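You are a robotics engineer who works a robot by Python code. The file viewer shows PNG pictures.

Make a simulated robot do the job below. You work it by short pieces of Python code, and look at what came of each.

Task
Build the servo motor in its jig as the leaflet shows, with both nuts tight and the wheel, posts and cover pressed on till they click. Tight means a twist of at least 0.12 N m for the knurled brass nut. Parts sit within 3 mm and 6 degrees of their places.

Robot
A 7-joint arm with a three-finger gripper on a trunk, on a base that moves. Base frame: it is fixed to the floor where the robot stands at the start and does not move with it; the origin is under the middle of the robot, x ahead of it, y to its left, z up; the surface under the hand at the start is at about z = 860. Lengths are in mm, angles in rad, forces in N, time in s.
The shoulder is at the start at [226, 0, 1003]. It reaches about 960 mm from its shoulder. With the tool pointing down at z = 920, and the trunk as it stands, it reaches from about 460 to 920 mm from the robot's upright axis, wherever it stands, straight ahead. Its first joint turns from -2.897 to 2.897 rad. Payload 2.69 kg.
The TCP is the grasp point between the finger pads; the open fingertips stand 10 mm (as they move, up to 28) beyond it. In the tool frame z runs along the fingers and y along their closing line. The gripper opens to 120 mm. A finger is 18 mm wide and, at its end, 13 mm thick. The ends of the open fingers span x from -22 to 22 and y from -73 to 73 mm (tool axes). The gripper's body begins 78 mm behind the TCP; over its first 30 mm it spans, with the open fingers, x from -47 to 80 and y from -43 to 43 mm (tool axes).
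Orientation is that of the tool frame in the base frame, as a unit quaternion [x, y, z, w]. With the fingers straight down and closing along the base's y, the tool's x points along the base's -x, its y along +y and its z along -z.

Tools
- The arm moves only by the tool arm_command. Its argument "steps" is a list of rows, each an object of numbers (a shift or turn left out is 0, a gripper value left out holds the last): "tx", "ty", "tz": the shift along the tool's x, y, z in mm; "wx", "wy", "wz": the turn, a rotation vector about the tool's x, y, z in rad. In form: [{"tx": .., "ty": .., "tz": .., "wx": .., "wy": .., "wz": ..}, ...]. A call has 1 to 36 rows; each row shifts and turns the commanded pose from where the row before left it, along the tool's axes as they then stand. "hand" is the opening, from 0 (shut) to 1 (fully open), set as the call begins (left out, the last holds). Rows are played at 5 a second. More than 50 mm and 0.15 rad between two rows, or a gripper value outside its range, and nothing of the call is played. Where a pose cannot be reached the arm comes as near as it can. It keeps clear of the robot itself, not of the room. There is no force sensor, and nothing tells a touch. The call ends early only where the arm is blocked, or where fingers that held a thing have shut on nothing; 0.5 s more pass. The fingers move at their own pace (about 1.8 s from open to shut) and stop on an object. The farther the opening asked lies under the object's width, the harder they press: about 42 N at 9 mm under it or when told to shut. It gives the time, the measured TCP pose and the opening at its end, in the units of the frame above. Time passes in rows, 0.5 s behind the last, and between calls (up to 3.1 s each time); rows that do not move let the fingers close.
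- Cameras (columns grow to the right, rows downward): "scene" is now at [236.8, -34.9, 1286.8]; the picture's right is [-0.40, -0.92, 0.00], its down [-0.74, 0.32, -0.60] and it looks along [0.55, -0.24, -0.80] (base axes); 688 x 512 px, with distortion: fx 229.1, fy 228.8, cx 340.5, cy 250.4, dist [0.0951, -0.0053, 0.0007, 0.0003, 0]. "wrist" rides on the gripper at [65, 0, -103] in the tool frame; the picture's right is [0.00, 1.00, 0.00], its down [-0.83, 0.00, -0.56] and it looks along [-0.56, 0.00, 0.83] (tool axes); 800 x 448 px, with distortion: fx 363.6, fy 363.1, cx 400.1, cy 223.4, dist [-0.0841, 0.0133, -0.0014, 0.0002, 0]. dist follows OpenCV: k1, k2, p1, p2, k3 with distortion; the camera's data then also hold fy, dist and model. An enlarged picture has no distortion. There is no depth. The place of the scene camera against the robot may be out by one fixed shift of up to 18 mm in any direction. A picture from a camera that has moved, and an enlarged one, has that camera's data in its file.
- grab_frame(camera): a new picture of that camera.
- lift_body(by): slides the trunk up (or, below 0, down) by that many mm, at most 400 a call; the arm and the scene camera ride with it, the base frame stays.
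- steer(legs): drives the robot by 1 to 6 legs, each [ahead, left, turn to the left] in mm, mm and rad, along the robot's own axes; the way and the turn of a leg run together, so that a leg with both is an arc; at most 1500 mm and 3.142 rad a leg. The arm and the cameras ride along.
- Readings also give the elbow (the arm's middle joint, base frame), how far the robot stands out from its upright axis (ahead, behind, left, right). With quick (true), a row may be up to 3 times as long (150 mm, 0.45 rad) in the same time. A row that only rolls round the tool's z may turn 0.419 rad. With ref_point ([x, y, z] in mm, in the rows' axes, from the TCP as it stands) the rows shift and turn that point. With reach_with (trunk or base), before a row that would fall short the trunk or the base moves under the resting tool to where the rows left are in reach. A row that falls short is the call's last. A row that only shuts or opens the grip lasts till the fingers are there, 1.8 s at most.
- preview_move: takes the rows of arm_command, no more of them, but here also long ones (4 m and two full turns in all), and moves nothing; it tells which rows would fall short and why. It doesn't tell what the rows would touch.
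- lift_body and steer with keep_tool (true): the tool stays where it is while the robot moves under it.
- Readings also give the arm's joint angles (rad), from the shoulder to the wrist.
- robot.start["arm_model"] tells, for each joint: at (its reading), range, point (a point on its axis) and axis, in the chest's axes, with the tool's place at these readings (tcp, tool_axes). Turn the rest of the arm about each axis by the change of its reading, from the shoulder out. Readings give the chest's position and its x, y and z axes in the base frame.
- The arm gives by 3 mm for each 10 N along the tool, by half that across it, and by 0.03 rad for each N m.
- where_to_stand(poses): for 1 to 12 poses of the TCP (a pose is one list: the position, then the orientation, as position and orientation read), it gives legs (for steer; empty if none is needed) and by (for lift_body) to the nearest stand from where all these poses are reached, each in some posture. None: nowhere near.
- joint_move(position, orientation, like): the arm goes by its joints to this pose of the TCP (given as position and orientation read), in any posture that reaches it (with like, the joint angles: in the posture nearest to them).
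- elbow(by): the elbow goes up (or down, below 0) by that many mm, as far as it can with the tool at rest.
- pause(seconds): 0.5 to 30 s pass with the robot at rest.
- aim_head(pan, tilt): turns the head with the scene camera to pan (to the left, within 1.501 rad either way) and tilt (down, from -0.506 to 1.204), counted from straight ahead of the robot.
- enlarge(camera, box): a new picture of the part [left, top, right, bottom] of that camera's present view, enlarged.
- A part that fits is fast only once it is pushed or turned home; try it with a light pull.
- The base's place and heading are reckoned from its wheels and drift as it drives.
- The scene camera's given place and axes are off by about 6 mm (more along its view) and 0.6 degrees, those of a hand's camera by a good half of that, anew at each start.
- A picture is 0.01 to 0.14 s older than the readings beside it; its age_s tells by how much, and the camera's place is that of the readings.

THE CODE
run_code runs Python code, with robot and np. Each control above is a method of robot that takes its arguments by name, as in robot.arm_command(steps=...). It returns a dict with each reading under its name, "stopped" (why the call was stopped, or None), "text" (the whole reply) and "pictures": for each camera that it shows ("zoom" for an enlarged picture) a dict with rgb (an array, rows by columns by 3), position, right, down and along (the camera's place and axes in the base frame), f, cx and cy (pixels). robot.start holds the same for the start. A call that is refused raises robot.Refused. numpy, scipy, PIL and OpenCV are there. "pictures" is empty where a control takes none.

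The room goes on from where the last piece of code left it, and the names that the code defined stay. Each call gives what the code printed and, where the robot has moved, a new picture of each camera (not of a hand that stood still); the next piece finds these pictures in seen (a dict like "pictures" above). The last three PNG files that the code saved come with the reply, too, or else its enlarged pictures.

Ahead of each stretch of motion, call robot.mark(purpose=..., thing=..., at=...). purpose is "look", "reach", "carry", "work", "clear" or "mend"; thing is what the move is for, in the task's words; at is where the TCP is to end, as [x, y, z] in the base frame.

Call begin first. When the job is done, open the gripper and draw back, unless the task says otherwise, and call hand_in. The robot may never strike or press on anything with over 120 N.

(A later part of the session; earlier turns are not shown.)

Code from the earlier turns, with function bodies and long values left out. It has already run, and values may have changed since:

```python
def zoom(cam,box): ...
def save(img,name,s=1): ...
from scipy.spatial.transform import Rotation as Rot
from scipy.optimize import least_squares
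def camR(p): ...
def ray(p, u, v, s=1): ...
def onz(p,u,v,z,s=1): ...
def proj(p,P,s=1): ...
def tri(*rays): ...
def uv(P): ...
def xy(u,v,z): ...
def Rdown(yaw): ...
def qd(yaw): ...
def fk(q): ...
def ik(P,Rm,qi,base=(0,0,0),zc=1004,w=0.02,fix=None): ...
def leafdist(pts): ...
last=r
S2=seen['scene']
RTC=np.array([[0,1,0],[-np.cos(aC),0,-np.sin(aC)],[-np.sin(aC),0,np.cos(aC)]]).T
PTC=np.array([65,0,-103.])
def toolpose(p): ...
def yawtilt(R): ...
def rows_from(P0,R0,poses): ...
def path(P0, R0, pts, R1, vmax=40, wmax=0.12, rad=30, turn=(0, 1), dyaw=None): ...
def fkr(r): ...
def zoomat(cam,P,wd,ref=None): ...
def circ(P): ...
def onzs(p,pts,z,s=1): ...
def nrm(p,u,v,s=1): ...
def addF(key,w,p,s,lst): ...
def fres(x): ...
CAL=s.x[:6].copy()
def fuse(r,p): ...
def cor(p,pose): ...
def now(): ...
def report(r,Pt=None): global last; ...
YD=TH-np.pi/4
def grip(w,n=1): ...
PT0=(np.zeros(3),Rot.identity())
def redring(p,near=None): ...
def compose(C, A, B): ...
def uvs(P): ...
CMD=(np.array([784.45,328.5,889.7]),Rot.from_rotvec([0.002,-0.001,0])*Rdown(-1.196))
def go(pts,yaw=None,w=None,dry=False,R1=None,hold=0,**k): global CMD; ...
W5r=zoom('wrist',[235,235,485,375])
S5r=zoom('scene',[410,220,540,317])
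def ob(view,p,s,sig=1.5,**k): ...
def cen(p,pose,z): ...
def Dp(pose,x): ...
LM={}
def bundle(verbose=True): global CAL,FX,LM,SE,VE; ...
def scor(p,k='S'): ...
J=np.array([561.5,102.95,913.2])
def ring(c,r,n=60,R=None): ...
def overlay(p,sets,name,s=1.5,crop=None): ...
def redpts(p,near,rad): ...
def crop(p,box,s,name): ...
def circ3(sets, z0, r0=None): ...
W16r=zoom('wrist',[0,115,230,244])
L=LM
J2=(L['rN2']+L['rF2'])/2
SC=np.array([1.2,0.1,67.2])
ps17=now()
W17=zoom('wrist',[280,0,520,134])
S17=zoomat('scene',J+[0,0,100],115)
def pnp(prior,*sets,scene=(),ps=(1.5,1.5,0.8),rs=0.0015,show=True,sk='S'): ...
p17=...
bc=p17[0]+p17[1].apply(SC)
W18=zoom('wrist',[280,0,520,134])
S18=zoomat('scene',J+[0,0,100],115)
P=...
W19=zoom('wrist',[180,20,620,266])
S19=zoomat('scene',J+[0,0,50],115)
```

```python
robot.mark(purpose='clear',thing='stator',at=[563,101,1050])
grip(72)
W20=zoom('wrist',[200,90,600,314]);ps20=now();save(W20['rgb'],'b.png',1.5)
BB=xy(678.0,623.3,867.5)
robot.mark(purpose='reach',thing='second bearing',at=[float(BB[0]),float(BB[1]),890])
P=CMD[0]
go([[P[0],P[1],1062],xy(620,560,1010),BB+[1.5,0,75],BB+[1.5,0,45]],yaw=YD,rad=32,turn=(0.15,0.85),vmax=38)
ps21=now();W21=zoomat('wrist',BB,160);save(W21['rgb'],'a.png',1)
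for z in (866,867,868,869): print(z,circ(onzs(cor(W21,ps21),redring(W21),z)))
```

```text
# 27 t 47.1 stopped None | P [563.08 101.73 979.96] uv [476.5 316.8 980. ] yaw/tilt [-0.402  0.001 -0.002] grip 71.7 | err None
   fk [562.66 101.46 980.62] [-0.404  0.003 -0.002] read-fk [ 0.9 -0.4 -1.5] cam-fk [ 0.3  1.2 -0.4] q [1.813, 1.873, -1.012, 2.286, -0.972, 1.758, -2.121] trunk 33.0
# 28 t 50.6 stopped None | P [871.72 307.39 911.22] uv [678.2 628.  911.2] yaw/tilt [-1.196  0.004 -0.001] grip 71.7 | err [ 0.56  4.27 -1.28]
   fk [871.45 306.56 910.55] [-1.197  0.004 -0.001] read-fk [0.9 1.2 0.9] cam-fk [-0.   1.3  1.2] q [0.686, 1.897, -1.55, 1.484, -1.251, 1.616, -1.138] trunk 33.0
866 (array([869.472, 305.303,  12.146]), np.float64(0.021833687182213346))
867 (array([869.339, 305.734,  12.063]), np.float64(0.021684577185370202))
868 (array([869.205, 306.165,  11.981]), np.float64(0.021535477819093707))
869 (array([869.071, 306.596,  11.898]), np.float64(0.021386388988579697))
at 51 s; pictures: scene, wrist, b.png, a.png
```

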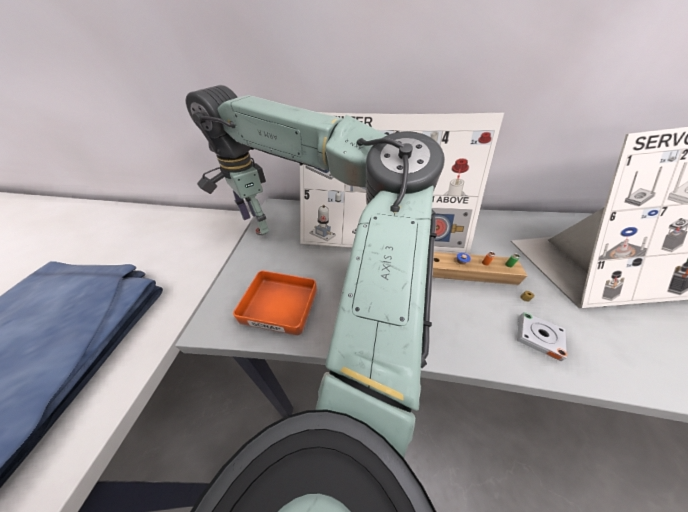

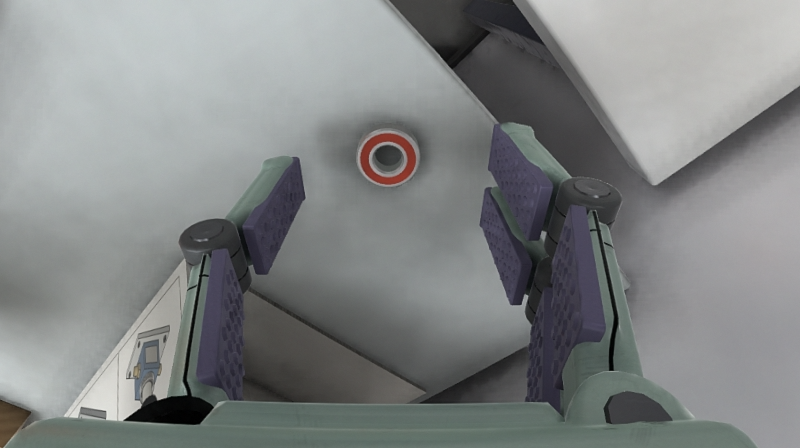

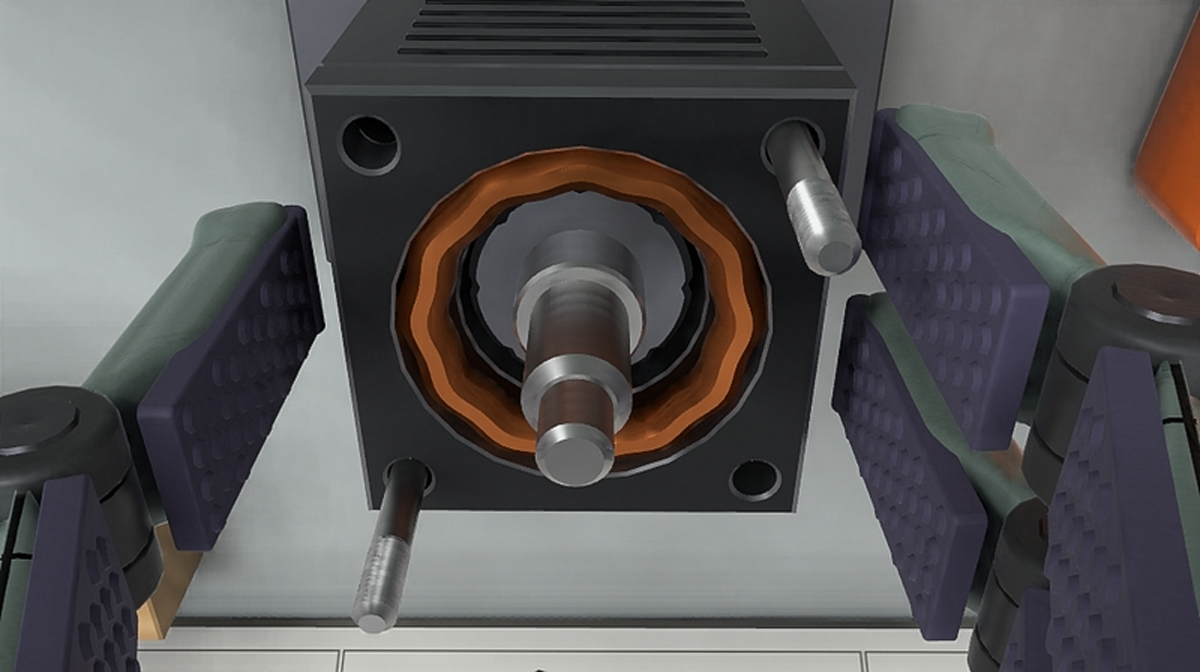

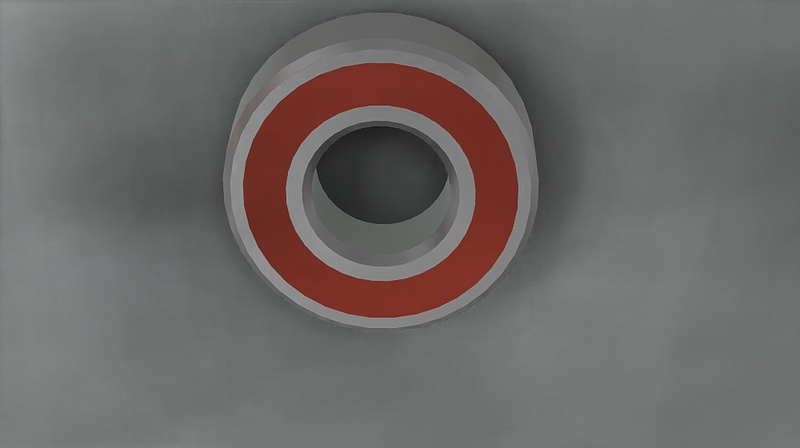

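```python
go([CMD[0]+[-2.3,-1.5,-12],CMD[0]+[-2.3,-1.5,-21.3]],w=40,vmax=8,rad=5)
grip(22)
W22=zoom('wrist',[315,130,475,220]);save(W22['rgb'],'c.png',1)
for z in (21,22,23): print(z,circ(onzs(cor(W22,PT0),redring(W22),z)))
assert 25<last['grip_width']<29
robot.mark(purpose='carry',thing='second bearing',at=[561.5,103,1004])
P=CMD[0]
go([P+[0,0,70],xy(540,420,1052),[562.8,100.7,1050],[562.8,100.7,1039]],rad=50,vmax=38)
ps23=now();W23=zoom('wrist',[230,40,570,230]);save(W23['rgb'],'a.png',1.5)
S23=zoomat('scene',J+[0,0,80],115);save(S23['rgb'],'b.png',1.5)
```

```text
# 29 t 51.8 stopped None | P [869.66 302.89 890.01] uv [678.1 623.1 890. ] yaw/tilt [-1.196  0.004 -0.   ] grip 39.8 | err [ 0.81  1.26 -1.19]
   fk [869.3  303.04 890.25] [-1.198  0.005 -0.001] read-fk [ 0.6 -0.4  0.3] cam-fk [ 0.5 -0.  -1.1] q [0.702, 1.873, -1.569, 1.518, -1.274, 1.585, -1.127] trunk 33.0
# 30 t 52.6 stopped None | P [869.66 302.95 889.94] uv [678.1 623.1 889.9] yaw/tilt [-1.196  0.004 -0.   ] grip 27.0 | err None
   fk [869.3  303.04 890.25] [-1.198  0.005 -0.001] read-fk [ 0.6 -0.3  0.2] cam-fk [ 0.5  0.1 -1.2] q [0.702, 1.873, -1.569, 1.518, -1.274, 1.585, -1.127] trunk 33.0
21 (array([ 3.076,  0.135, 11.853]), np.float64(0.018769088920015164))
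22 (array([ 2.574,  0.117, 11.949]), np.float64(0.01892345052267075))
23 (array([ 2.072,  0.099, 12.046]), np.float64(0.01907783995533663))
# 31 t 55.8 stopped None | P [ 562.66  103.32 1036.81] uv [ 475.5  318.1 1036.8] yaw/tilt [-1.196  0.004 -0.   ] grip 27.0 | err [-0.14  2.62 -2.19]
   fk [ 562.28  103.08 1036.35] [-1.198  0.004 -0.001] read-fk [-0.4  0.4  0.7] cam-fk [1.5 0.3 0.7] q [1.756, 1.89, -0.888, 2.169, -0.894, 1.892, -1.304] trunk 33.0
at 56 s; pictures: scene, wrist, c.png, a.png, b.png
```

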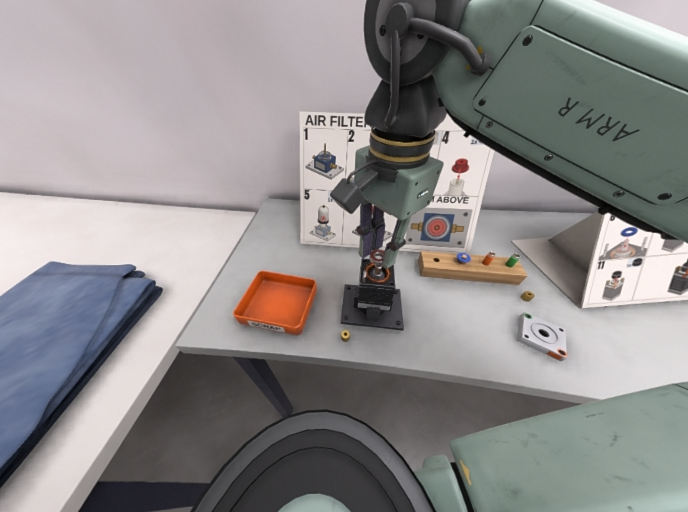

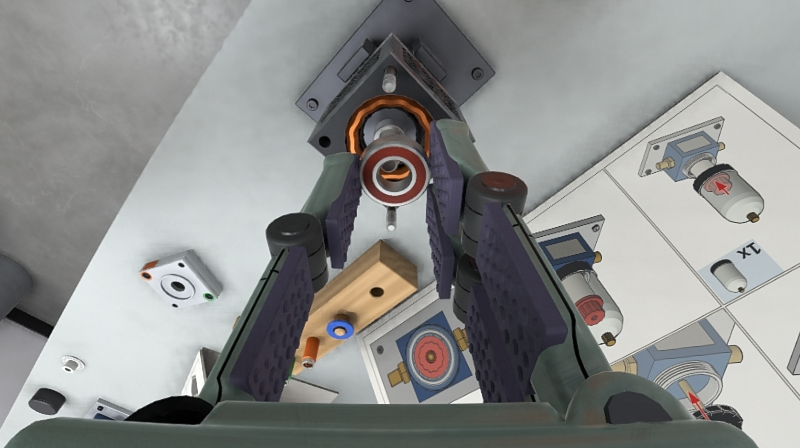

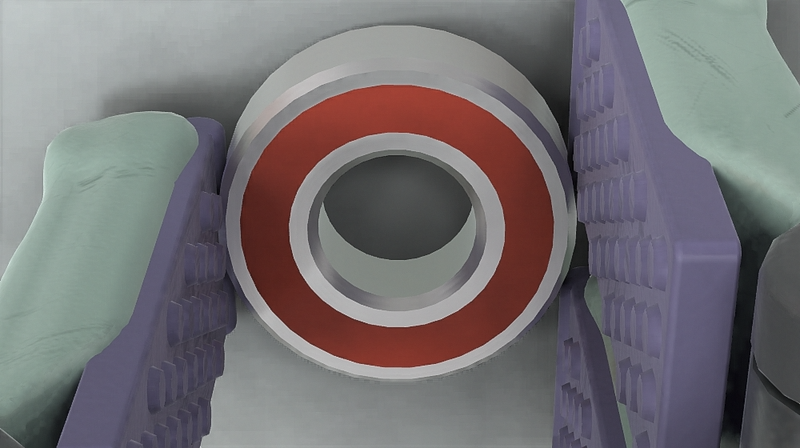

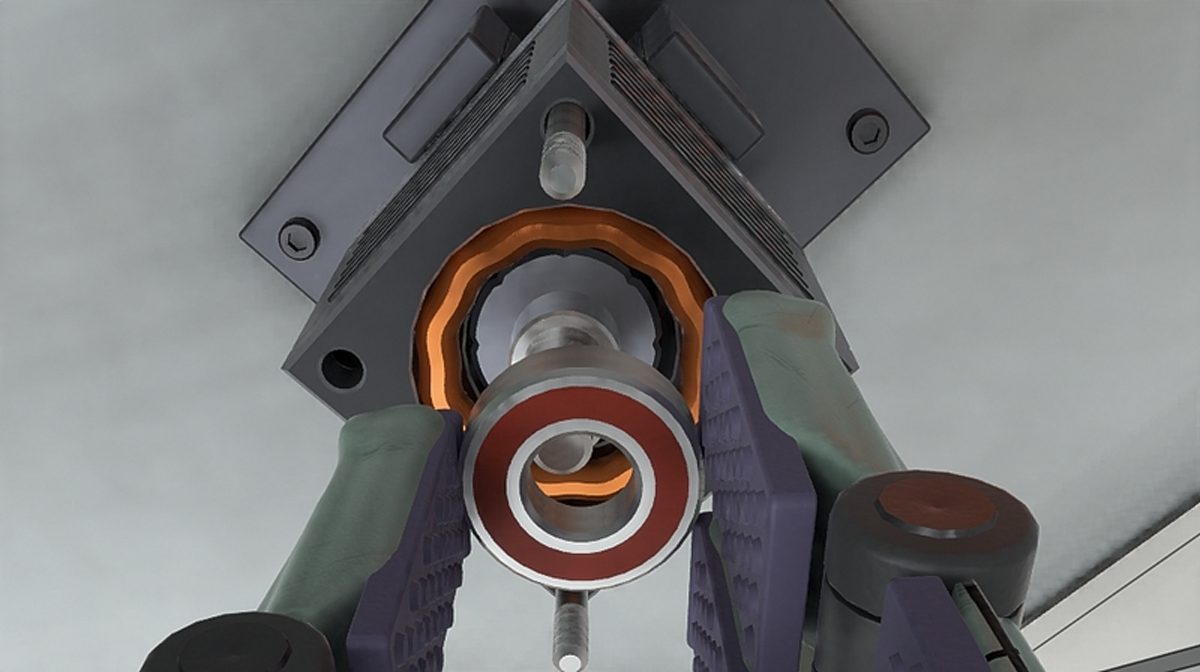

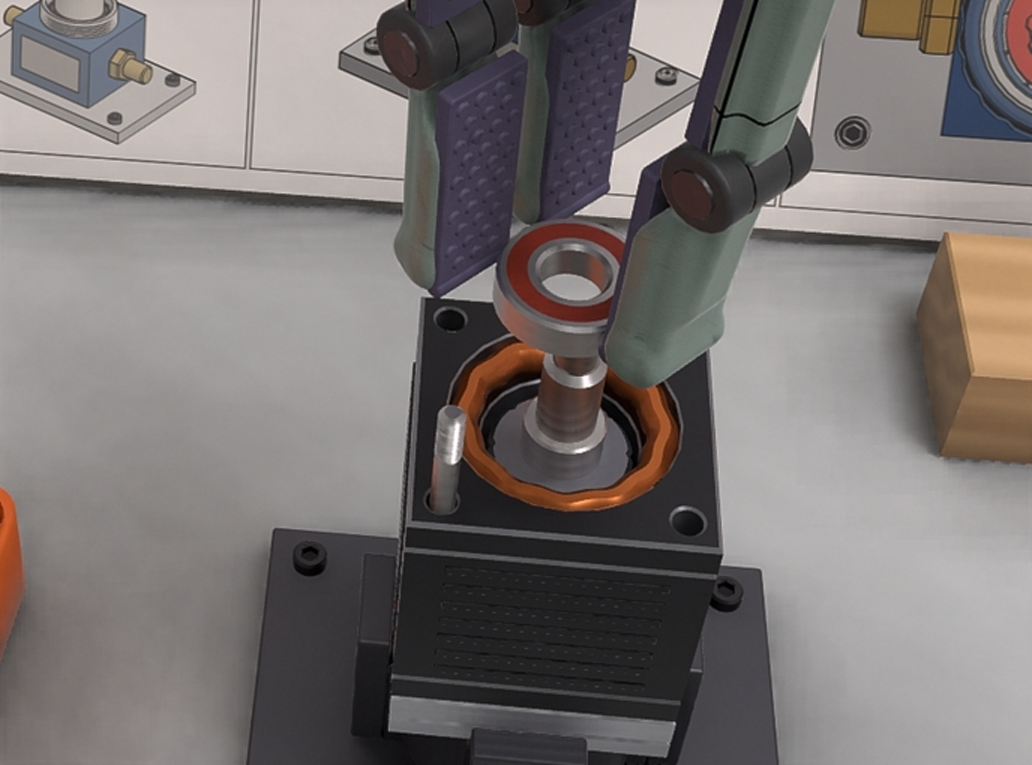

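```python
p23=pnp(ps23,(W23,1.5,dict(bNR=(298,241),bFL=(869,133),rN2=(561,181),rF2=(570,663))))
w=cor(W23,p23);sh=onz(w,561,450,999.7,1.5);hb=p23[0]+p23[1].apply([2.3,0.1,26]);print('shaft',sh,'bearing',hb,'shift',sh-hb)
print('scene: bearing',onz(scor(S23),574,272,p23[0][2]-22.5,1.5),'step',onz(scor(S23),574,366,987.5,1.5))
p20=pnp(ps20,(W20,1.5,dict(rN2=(836,256),rF2=(372,623))));print(onz(cor(W20,p20),574,463,999.7,1.5))
```

```text
pnp [ 562.71  104.   1037.36] [-1.195  0.006 -0.   ] res [ 1.   0.4  0.7  0.2 -1.  -0.7  0.2  0.4]
shaft [560.595 102.984 999.7  ] bearing [ 562.121  106.168 1011.357] shift [ -1.526  -3.184 -11.657]
scene: bearing [ 562.006  105.822 1014.862] step [562.189 102.313 987.5  ]
pnp [562.57 102.22 979.76] [-0.401  0.001 -0.002] res [-0.4 -0.6  0.6  0.7]
[560.584 102.812 999.7  ]
at 56 s; pictures: none, as the robot has not moved
```

```python
P=CMD[0]
go([P+[-1.3,-3.1,-4],P+[-1.3,-3.1,-23]],vmax=5,rad=2)
ps24=now();W24=zoom('wrist',[230,60,570,250]);save(W24['rgb'],'a.png',1.5)
S24=zoomat('scene',J+[0,0,80],115);save(S24['rgb'],'b.png',1)
```

```text
# 32 t 57.7 stopped None | P [ 560.67   99.89 1014.92] uv [ 475.   314.2 1014.9] yaw/tilt [-1.196  0.005 -0.001] grip 27.0 | err [-0.83  2.29 -1.08]
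   fk [ 561.4    99.99 1014.95] [-1.196  0.006 -0.001] read-fk [-1.3 -0.3  0.6] cam-fk [-0.9 -0.  -0.6] q [1.813, 1.906, -0.941, 2.22, -0.911, 1.813, -1.346] trunk 33.0
at 58 s; pictures: scene, wrist, a.png, b.png
```

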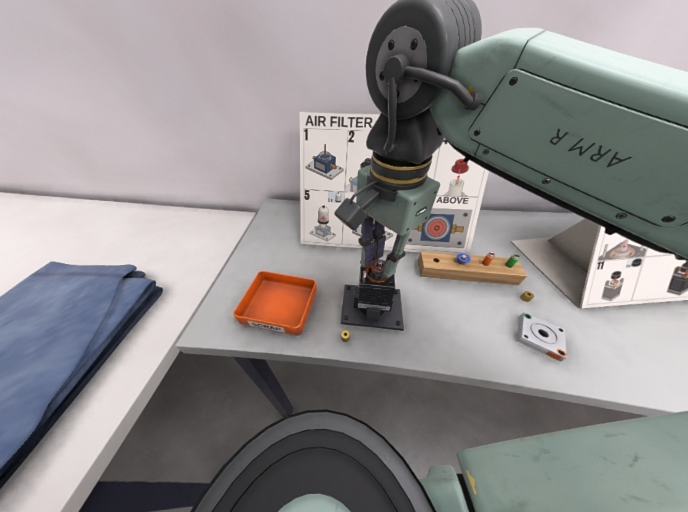

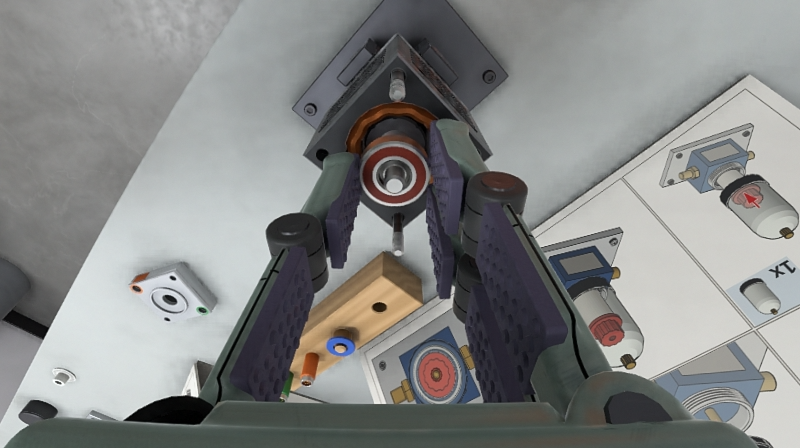

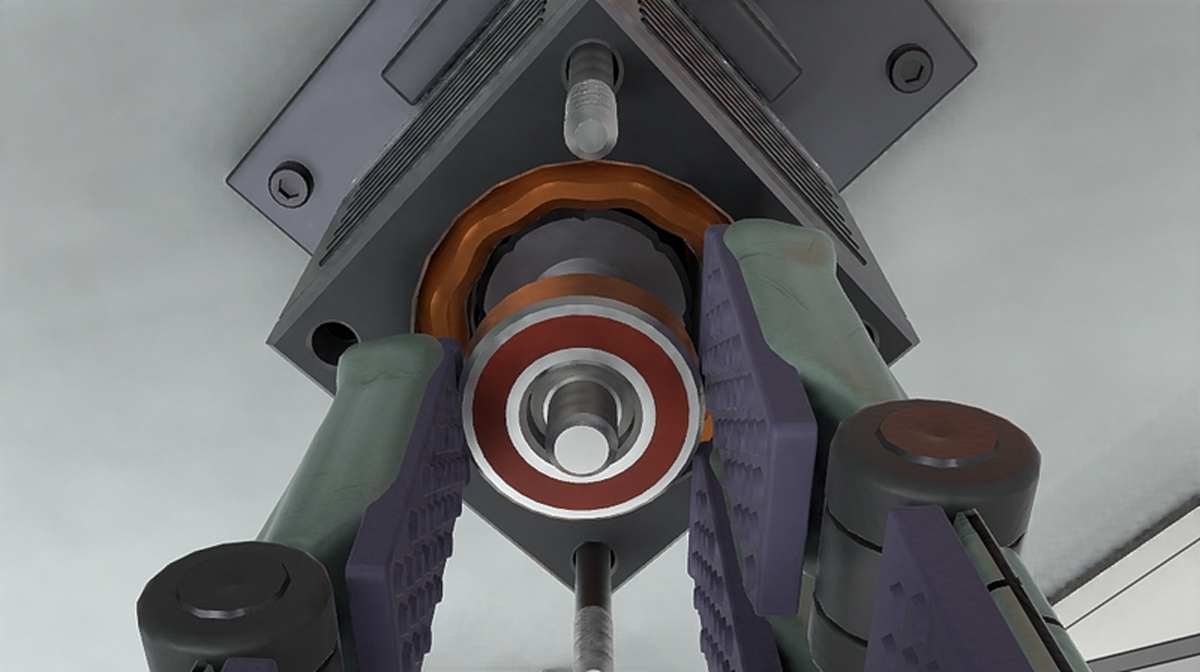

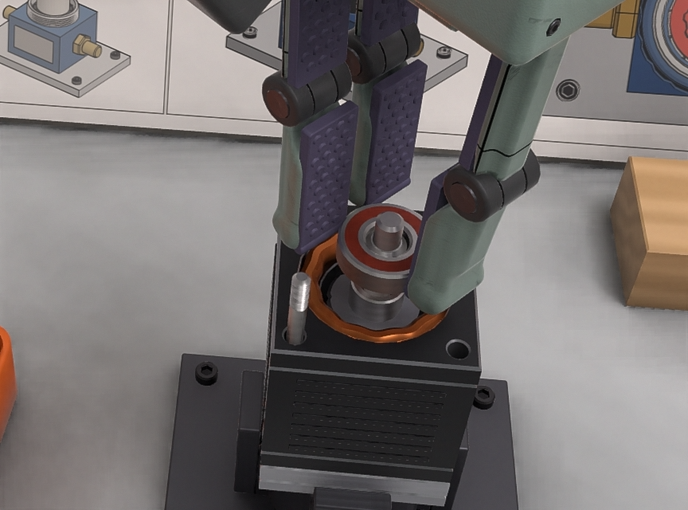

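```python
go([CMD[0]+[0,0.5,-11.8]],vmax=5)
robot.mark(purpose='clear',thing='second bearing',at=[561.5,99,1045])
grip(38)
ps25=now();W25=zoom('wrist',[230,60,570,290]);save(W25['rgb'],'a.png',1)
S25=zoomat('scene',J+[0,0,80],115)
w=cor(W25,ps25);sc=scor(S25);c0=[561,103,980]
print('bearing 2 top',circ3([(w,1,redring(W25,proj(w,c0)[0])[::12]),(sc,1,redring(S25,proj(sc,c0)[0])[::8])],980))
WA,e=circ3([(cor(W16r,VE['16']),1.5,[(555,470),(570,441),(605,431),(660,449),(693,490),(688,528),(650,542),(595,525)]),(scor(S5r),1.5,[(400,286),(412,267),(440,261),(480,273),(503,303)]),(cor(W5r,VE['5']),1.5,[(462,425),(478,453),(525,469),(572,457),(588,431)])],907);print('washer',WA,e)
robot.mark(purpose='reach',thing='blue washer',at=[float(WA[0]),float(WA[1]),929])
P=CMD[0]
go([[P[0],P[1],1048],[WA[0]+0.5,WA[1]-1.5,1040],[WA[0]+0.5,WA[1]-1.5,952]],rad=28,vmax=38,w=42)
ps26=now();W26=zoomat('wrist',WA[:3],200);save(W26['rgb'],'b.png',1.5)
S26=zoomat('scene',J+[0,0,70],115);overlay(scor(S26),[[J2*[1,1,0]+[0,0,k] for k in (970,980,990,1000)]],'c.png',1.5)
```

```text
# 33 t 58.8 stopped None | P [ 561.46  100.01 1003.9 ] uv [ 475.7  314.6 1003.9] yaw/tilt [-1.196  0.004  0.002] grip 27.0 | err [-0.04  1.91 -0.3 ]
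   fk [ 561.92   99.79 1004.2 ] [-1.197  0.006  0.002] read-fk [-0.9  0.  -0.1] cam-fk [-0.5  0.7 -0.8] q [1.813, 1.89, -0.962, 2.239, -0.93, 1.799, -1.342] trunk 33.0
# 34 t 59.6 stopped None | P [ 561.6    99.87 1002.74] uv [ 475.9  314.5 1002.7] yaw/tilt [-1.195  0.004  0.002] grip 38.3 | err None
   fk [ 562.11   99.79 1003.35] [-1.197  0.005 -0.   ] read-fk [-1.2  0.  -0.7] cam-fk [-0.3  0.2 -1.1] q [1.812, 1.89, -0.963, 2.241, -0.932, 1.799, -1.34] trunk 33.0
bearing 2 top (array([560.72, 102.69, 981.2 ,  10.63]), np.float64(2.35))
washer [ 591.69 -119.19  906.83   13.63] 1.09
# 35 t 62.3 stopped None | P [ 591.05 -118.87  952.25] uv [589.7 125.4 952.2] yaw/tilt [-1.197  0.003  0.001] grip 41.5 | err [-1.14  1.82  0.25]
   fk [ 591.67 -119.68  952.04] [-1.198  0.003  0.001] read-fk [-1.1  0.7  0.4] cam-fk [-0.8  1.8  0.3] q [1.887, 1.866, -1.323, 1.794, -1.223, 1.733, -1.972] trunk 33.0
at 62 s; pictures: scene, wrist, a.png, b.png, c.png
```

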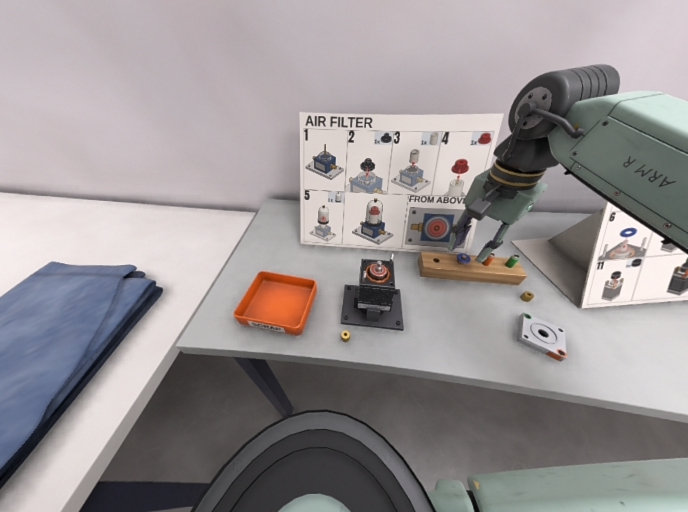

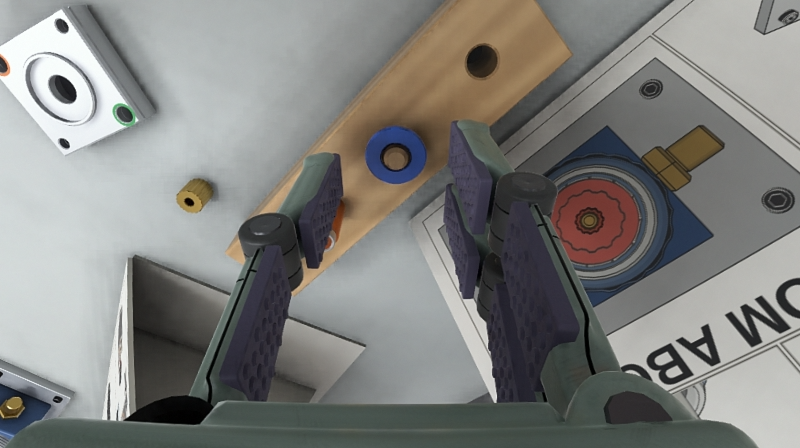

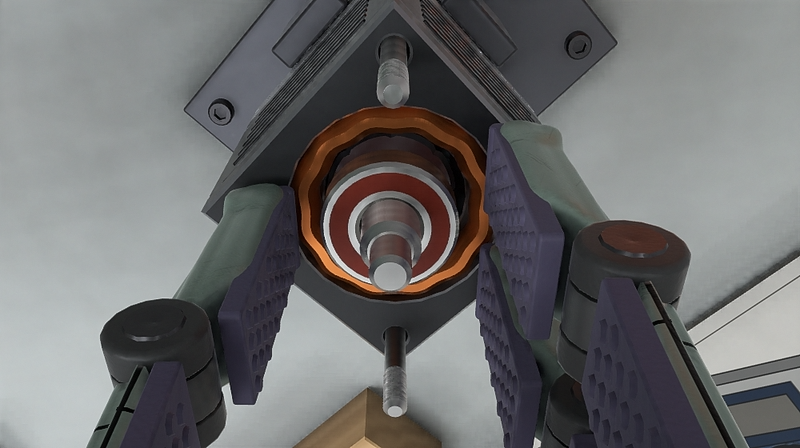

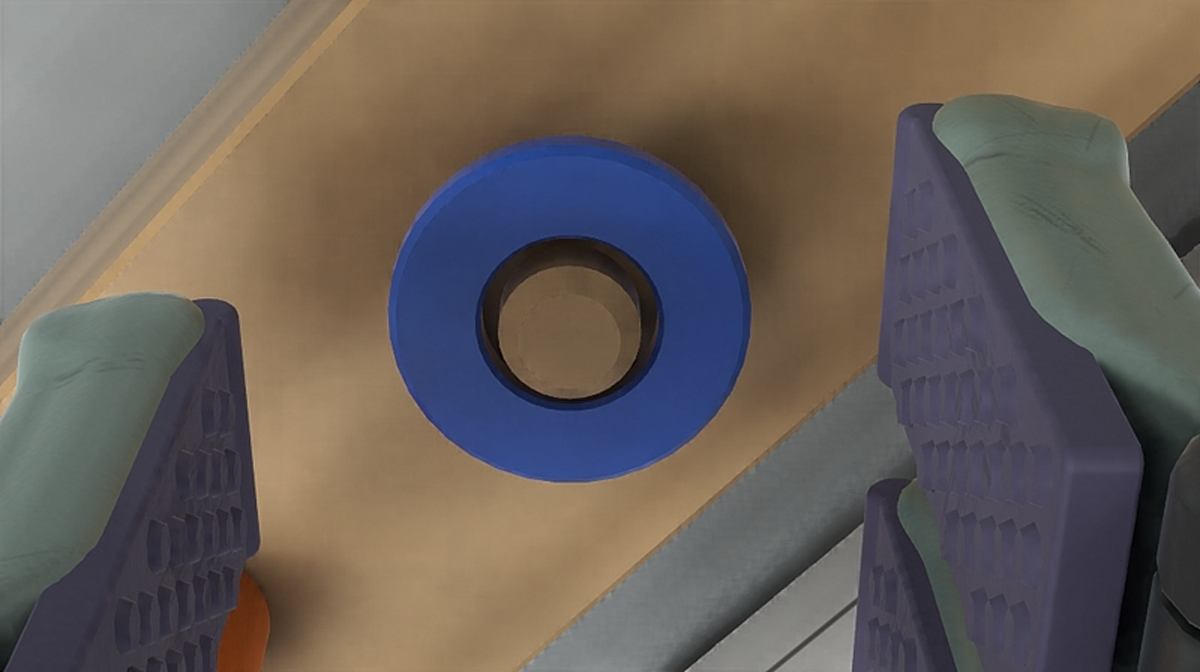

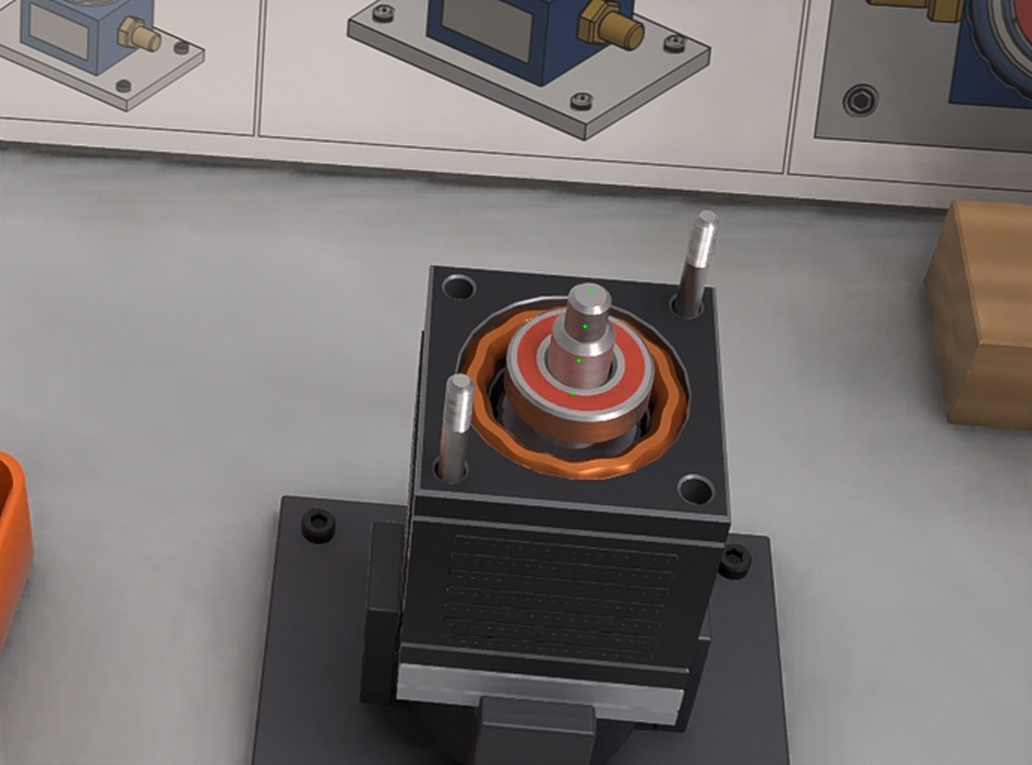

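```python
W26c=zoom('wrist',[0,0,400,224]);save(W26c['rgb'],'a.png',1.5)
w=cor(W26,ps26)
wp=[(389,315),(400,380),(450,446),(520,478),(570,483),(640,471),(705,430),(740,378),(751,315)]
print(circ3([(w,1.5,wp),(scor(S5r),1.5,[(400,286),(412,267),(440,261),(480,273),(503,303)]),(cor(W5r,VE['5']),1.5,[(462,425),(478,453),(525,469),(572,457),(588,431)])],907))
for z in (905,906,907,908): print(z,circ(onzs(w,wp,z,1.5)))
print(tri(ray(w,570,341,1.5),ray(scor(S5r),455,288,1.5),ray(cor(W16r,VE['16']),613,496,1.5)))
print('bearing2 z from scene',[(z,circ(onzs(scor(S26),[(515,360),(533,395),(578,411),(625,398),(647,366),(632,328),(530,325)],z,1.5))[0]) for z in (978,979,980,981)])
```

```text
(array([ 591.27, -118.06,  908.25,   13.27]), np.float64(0.46))
905 (array([ 591.831, -119.296,   13.574]), np.float64(0.08058706848841801))
906 (array([ 591.68 , -118.884,   13.483]), np.float64(0.08005241980589162))
907 (array([ 591.529, -118.471,   13.392]), np.float64(0.07951811323811953))
908 (array([ 591.378, -118.058,   13.301]), np.float64(0.07898415261540137))
(array([ 591.373, -118.113,  911.033]), [0.09, 0.15, 0.15])
bearing2 z from scene [(978, array([562.722, 101.31 ,  12.676])), (979, array([561.993, 101.754,  12.634])), (980, array([561.264, 102.198,  12.593])), (981, array([560.535, 102.642,  12.552]))]
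at 62 s; pictures: a.png
```

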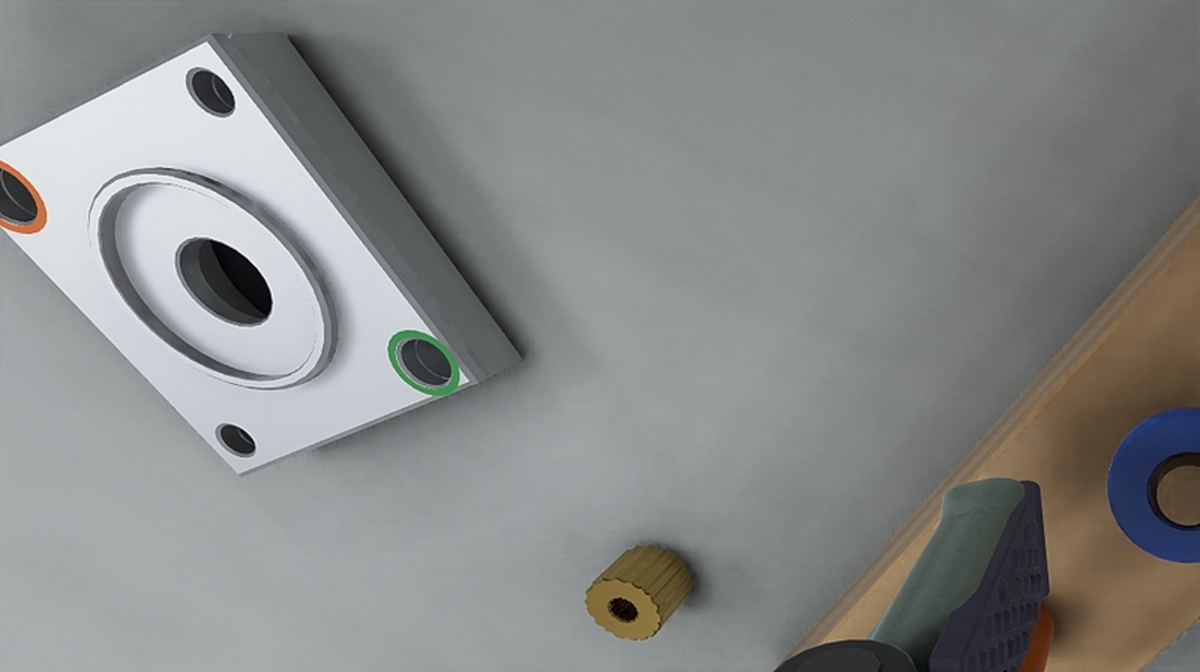

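```python
go([CMD[0]+[0.1,1.2,-21.3]],w=36,vmax=9)
grip(22)
W27=zoom('wrist',[315,130,475,220]);save(W27['rgb'],'c.png',1)
assert 24.5<last['grip_width']<28
robot.mark(purpose='carry',thing='blue washer',at=[561,102,1009])
P=CMD[0]
go([[P[0],P[1],1000],xy(500,260,1050),[561.3,100.0,1050],[561.3,100.0,1035]],rad=45,vmax=36)
ps28=now();W28=zoom('wrist',[230,50,570,240]);save(W28['rgb'],'a.png',1.5)
S28=zoomat('scene',J+[0,0,80],115);save(S28['rgb'],'b.png',1.5)
```

```text
# 36 t 63.4 stopped None | P [ 590.96 -117.71  929.63] uv [589.2 126.4 929.6] yaw/tilt [-1.196  0.003  0.001] grip 35.7 | err [-1.33  1.78 -1.07]
   fk [ 591.79 -118.5   929.8 ] [-1.198  0.003 -0.   ] read-fk [-1.7  1.1 -0.3] cam-fk [-0.8  1.3 -0.2] q [1.892, 1.838, -1.353, 1.827, -1.255, 1.703, -1.96] trunk 33.0
# 37 t 64.2 stopped None | P [ 590.93 -117.71  929.63] uv [589.1 126.4 929.6] yaw/tilt [-1.196  0.003  0.001] grip 25.4 | err None
   fk [ 591.79 -118.5   929.8 ] [-1.198  0.003 -0.   ] read-fk [-1.7  1.1 -0.3] cam-fk [-0.9  1.3 -0.2] q [1.892, 1.838, -1.353, 1.827, -1.255, 1.703, -1.96] trunk 33.0
# 38 t 66.6 stopped None | P [ 560.01  102.4  1032.27] uv [ 473.4  316.2 1032.3] yaw/tilt [-1.196  0.003  0.   ] grip 25.4 | err [-1.29  2.4  -2.73]
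   fk [ 559.33  102.7  1032.59] [-1.197  0.002 -0.001] read-fk [-0.1 -0.5 -0.1] cam-fk [ 2.2 -0.4 -0.9] q [1.803, 1.929, -0.911, 2.183, -0.878, 1.841, -1.344] trunk 33.0
at 67 s; pictures: scene, wrist, c.png, a.png, b.png
```

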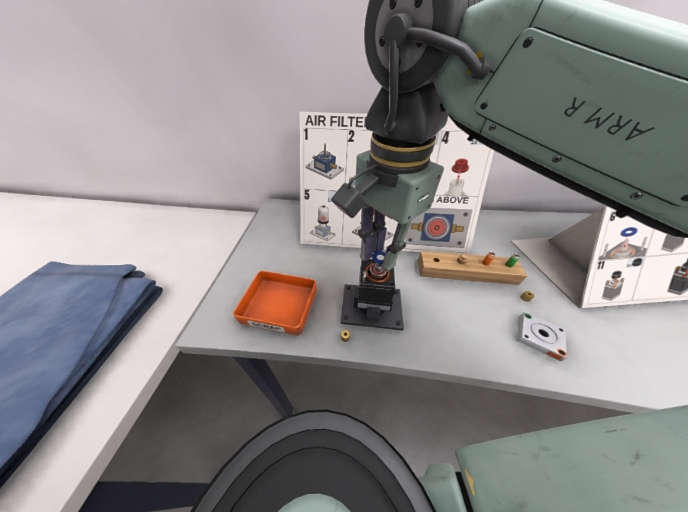

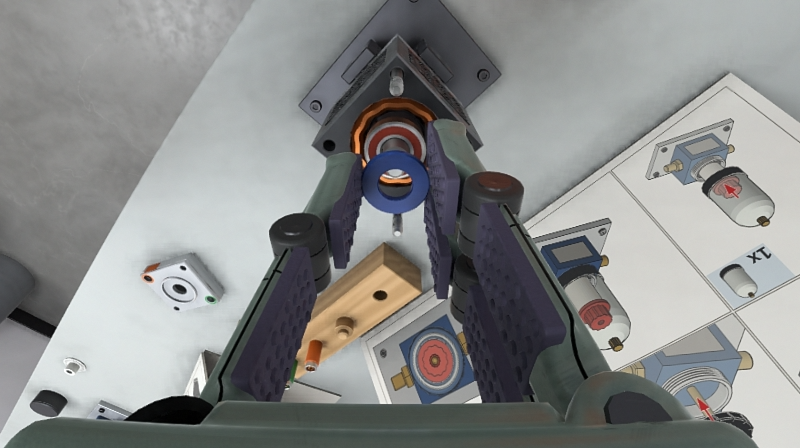

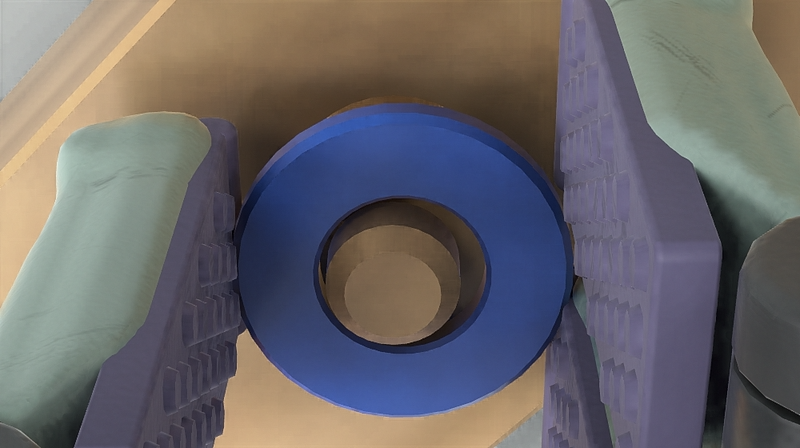

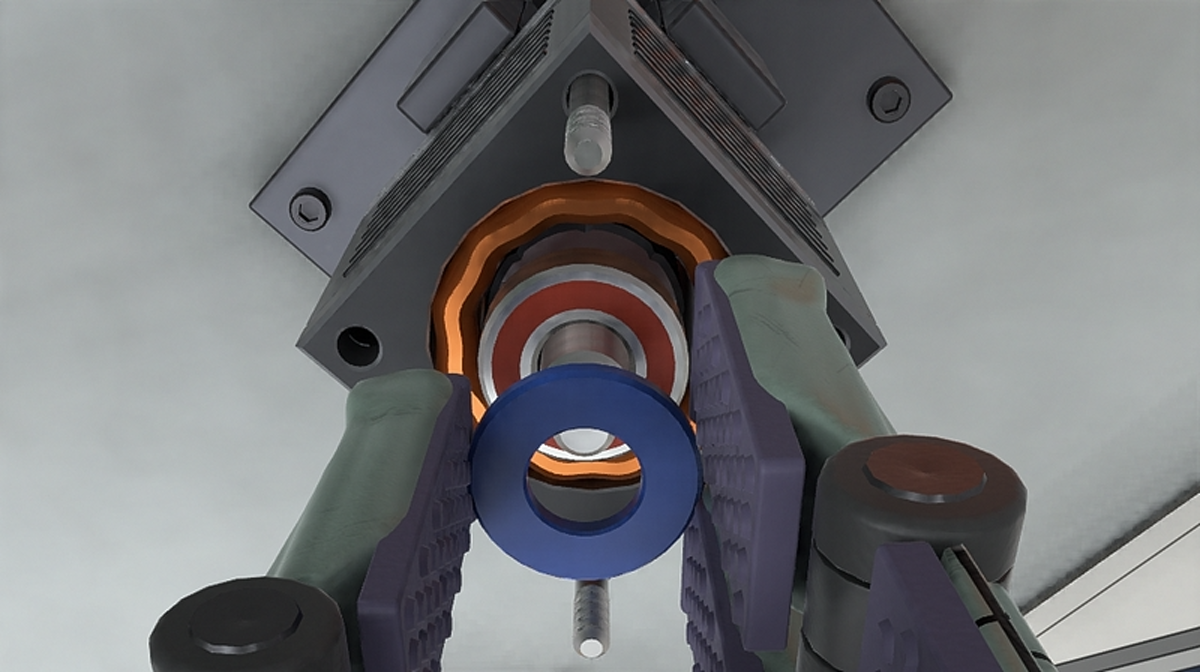

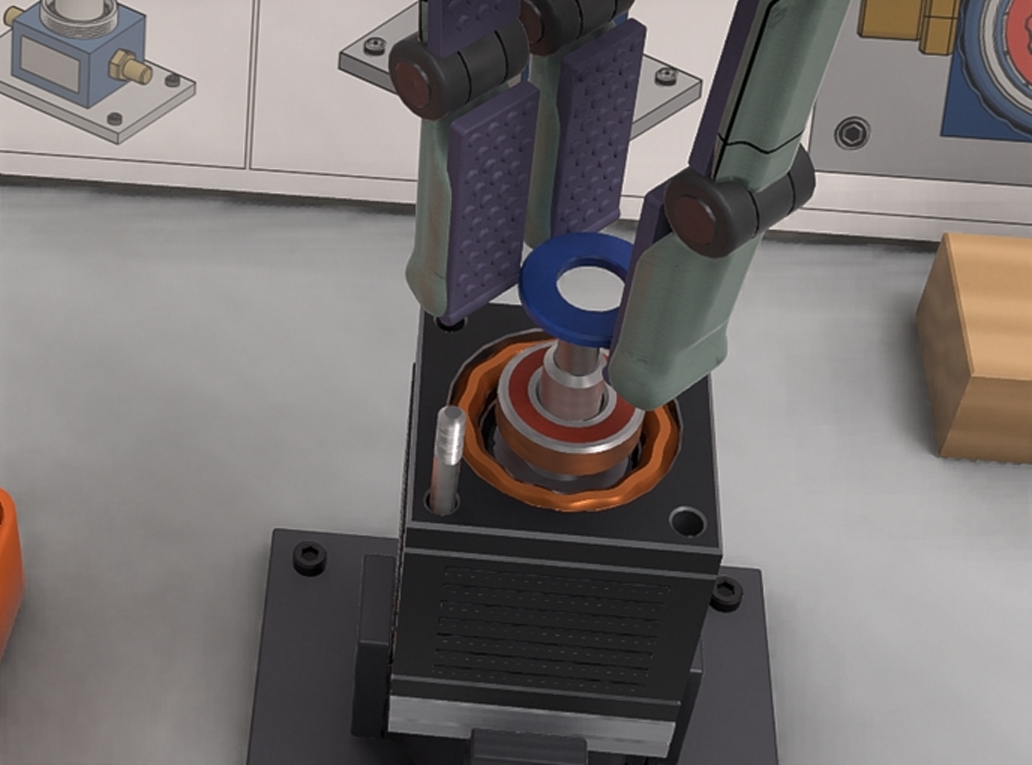

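```python
p28=pnp(ps28,(W28,1.5,dict(bNR=(309,211),bFL=(890,102),rN2=(588,157),rF2=(591,648))))
w=cor(W28,p28);sh=onz(w,584,431,999.7,1.5)
wc,e=circ3([(w,1.5,[(471,475),(485,530),(530,568),(585,580),(640,567),(684,530),(700,475)]),(scor(S28),1.5,[(520,278),(535,251),(570,235),(600,233),(630,240)])],1010)
print('shaft',sh,'washer',wc,e,'tool',p28[1].inv().apply(wc[:3]-p28[0]))
d=sh[:2]-wc[:2];print(d)
assert np.linalg.norm(d)<2.5
P=CMD[0]
go([P+[d[0],d[1],-5],P+[d[0],d[1],-23.5]],vmax=5,rad=2)
ps29=now();W29=zoom('wrist',[230,60,570,250]);save(W29['rgb'],'a.png',1.5)
S29=zoomat('scene',J+[0,0,80],115);save(S29['rgb'],'b.png',1)
```

```text
pnp [ 559.94  103.03 1032.74] [-1.195  0.005 -0.001] res [ 0.5  1.   0.4  0.4 -1.  -1.   0.6  0.3]
shaft [560.452 103.018 999.7  ] washer [ 560.85  102.37 1012.05   12.74] 0.79 tool [-0.898  0.516 20.699]
[-0.398  0.648]
# 39 t 68.4 stopped None | P [ 560.08  103.51 1010.72] uv [ 473.   317.2 1010.7] yaw/tilt [-1.195  0.003  0.001] grip 25.4 | err [-0.83  2.86 -0.78]
   fk [ 558.99  103.71 1011.65] [-1.196  0.004 -0.002] read-fk [ 2.1 -0.7 -0.8] cam-fk [ 1.1  0.1 -2. ] q [1.806, 1.899, -0.942, 2.231, -0.913, 1.813, -1.332] trunk 33.0
at 68 s; pictures: scene, wrist, a.png, b.png
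```

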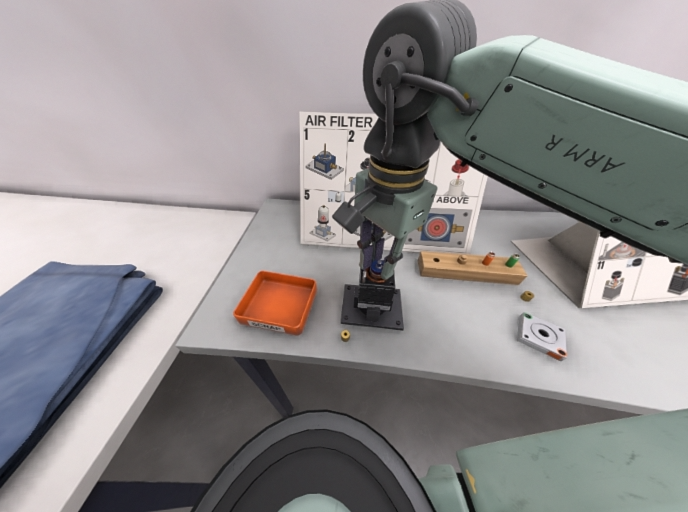

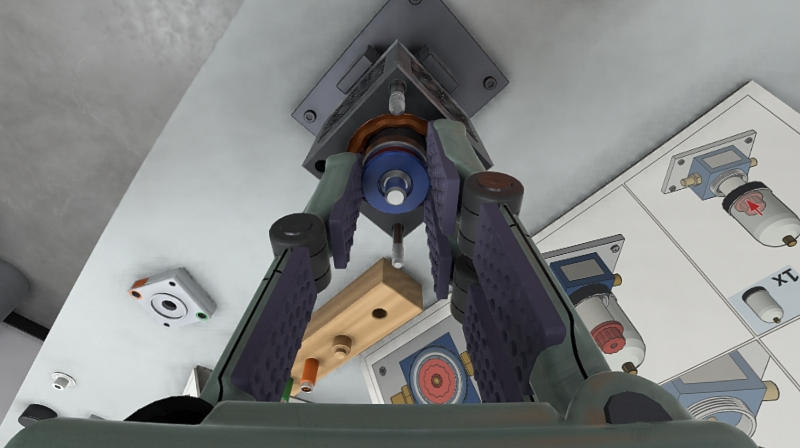

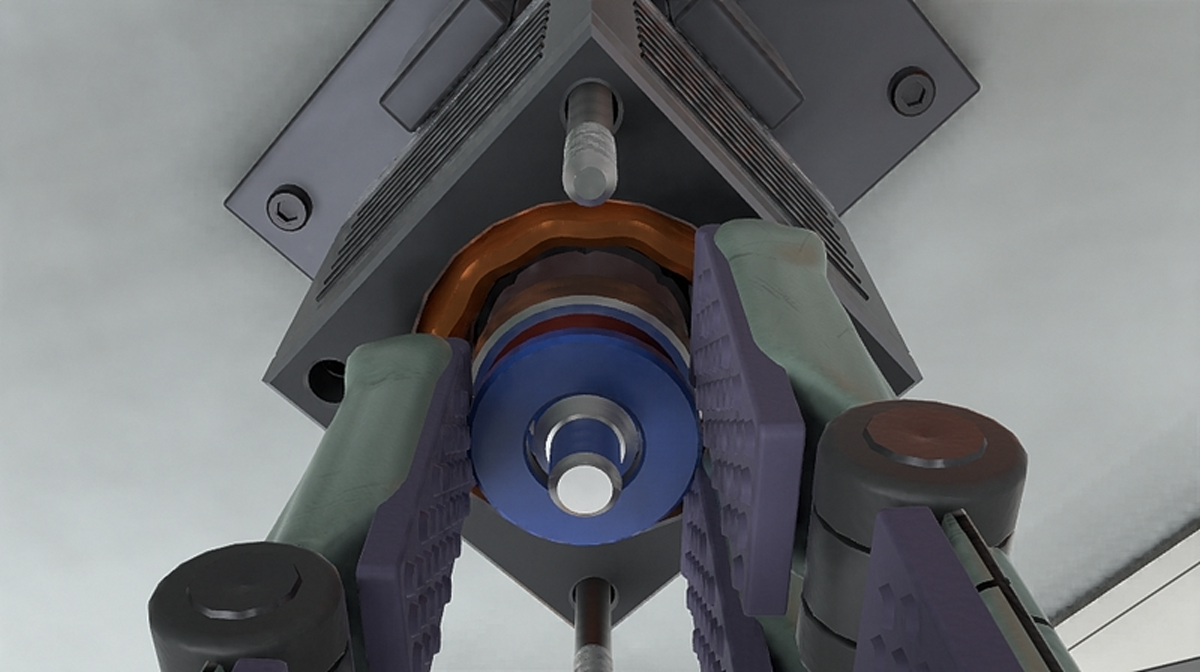

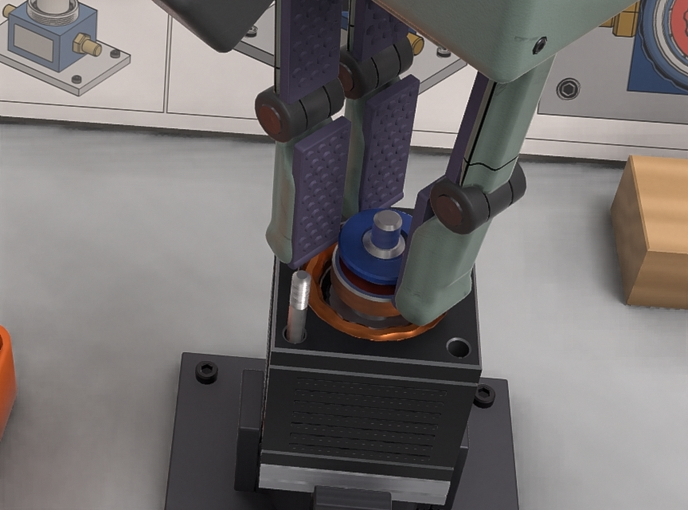

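```python
go([CMD[0]+[0,0,-2.8]],vmax=3)
robot.mark(purpose='clear',thing='blue washer',at=[561,101,1048])
grip(36)
ps30=now();W30=zoom('wrist',[260,80,540,280]);save(W30['rgb'],'a.png',1)
CP=np.mean([L[k] for k in ('cO','cG','cN','cF')],0);ycap=(np.arctan2(*(L['cF']-L['cN'])[[1,0]])+np.pi/4+np.arctan2(*(L['cG']-L['cO'])[[1,0]])-np.pi/4)/2
print(CP,ycap,'leaflet foot',uv(onz(scor(S2),583,306,860)))
robot.mark(purpose='reach',thing='rear cap',at=[float(CP[0]),float(CP[1]),890])
P=CMD[0]
go([[P[0],P[1],1058],[CP[0]+30,CP[1]+60,1010],[CP[0]+1,CP[1]-2,960],[CP[0]+1,CP[1]-2,925]],yaw=ycap,w=78,rad=28,vmax=36,turn=(0.15,0.85))
ps31=now();W31=zoomat('wrist',CP,300);save(W31['rgb'],'b.png',1.5)
S31=zoomat('scene',J+[0,0,70],115);crop(S31,[250,120,520,370],3,'c.png');
```

```text
# 40 t 68.9 stopped None | P [ 560.06  103.36 1009.33] uv [ 473.1  317.1 1009.3] yaw/tilt [-1.196  0.004  0.001] grip 25.4 | err [-0.84  2.71  0.63]
   fk [ 559.13  103.69 1009.79] [-1.195  0.004  0.001] read-fk [ 2.4 -1.  -0.7] cam-fk [ 0.4 -0.  -0.7] q [1.806, 1.895, -0.946, 2.234, -0.916, 1.81, -1.332] trunk 33.0
# 41 t 69.5 stopped None | P [ 560.23  103.57 1008.4 ] uv [ 473.2  317.4 1008.4] yaw/tilt [-1.196  0.005  0.001] grip 35.4 | err None
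   fk [ 559.2   103.42 1009.12] [-1.198  0.006  0.001] read-fk [ 0.6 -0.9 -0.4] cam-fk [ 2.5  1.4 -1.7] q [1.808, 1.894, -0.946, 2.236, -0.918, 1.808, -1.33] trunk 33.0
[ 423.623 -157.744  874.953] -0.8641964377006945 leaflet foot [529.193 -85.749 860.   ]
NOT MOVED 13 would fall short: row 7, 8, 9, 10, 11, 12 (row 7: the arm would meet the robot's body; short by 14.0 mm and 0.017 rad; another posture of the arm reaches the last pose; with reach_with the robot looks for a place from which the rows are in reach)
at 70 s; pictures: scene, wrist, a.png, b.png, c.png
```

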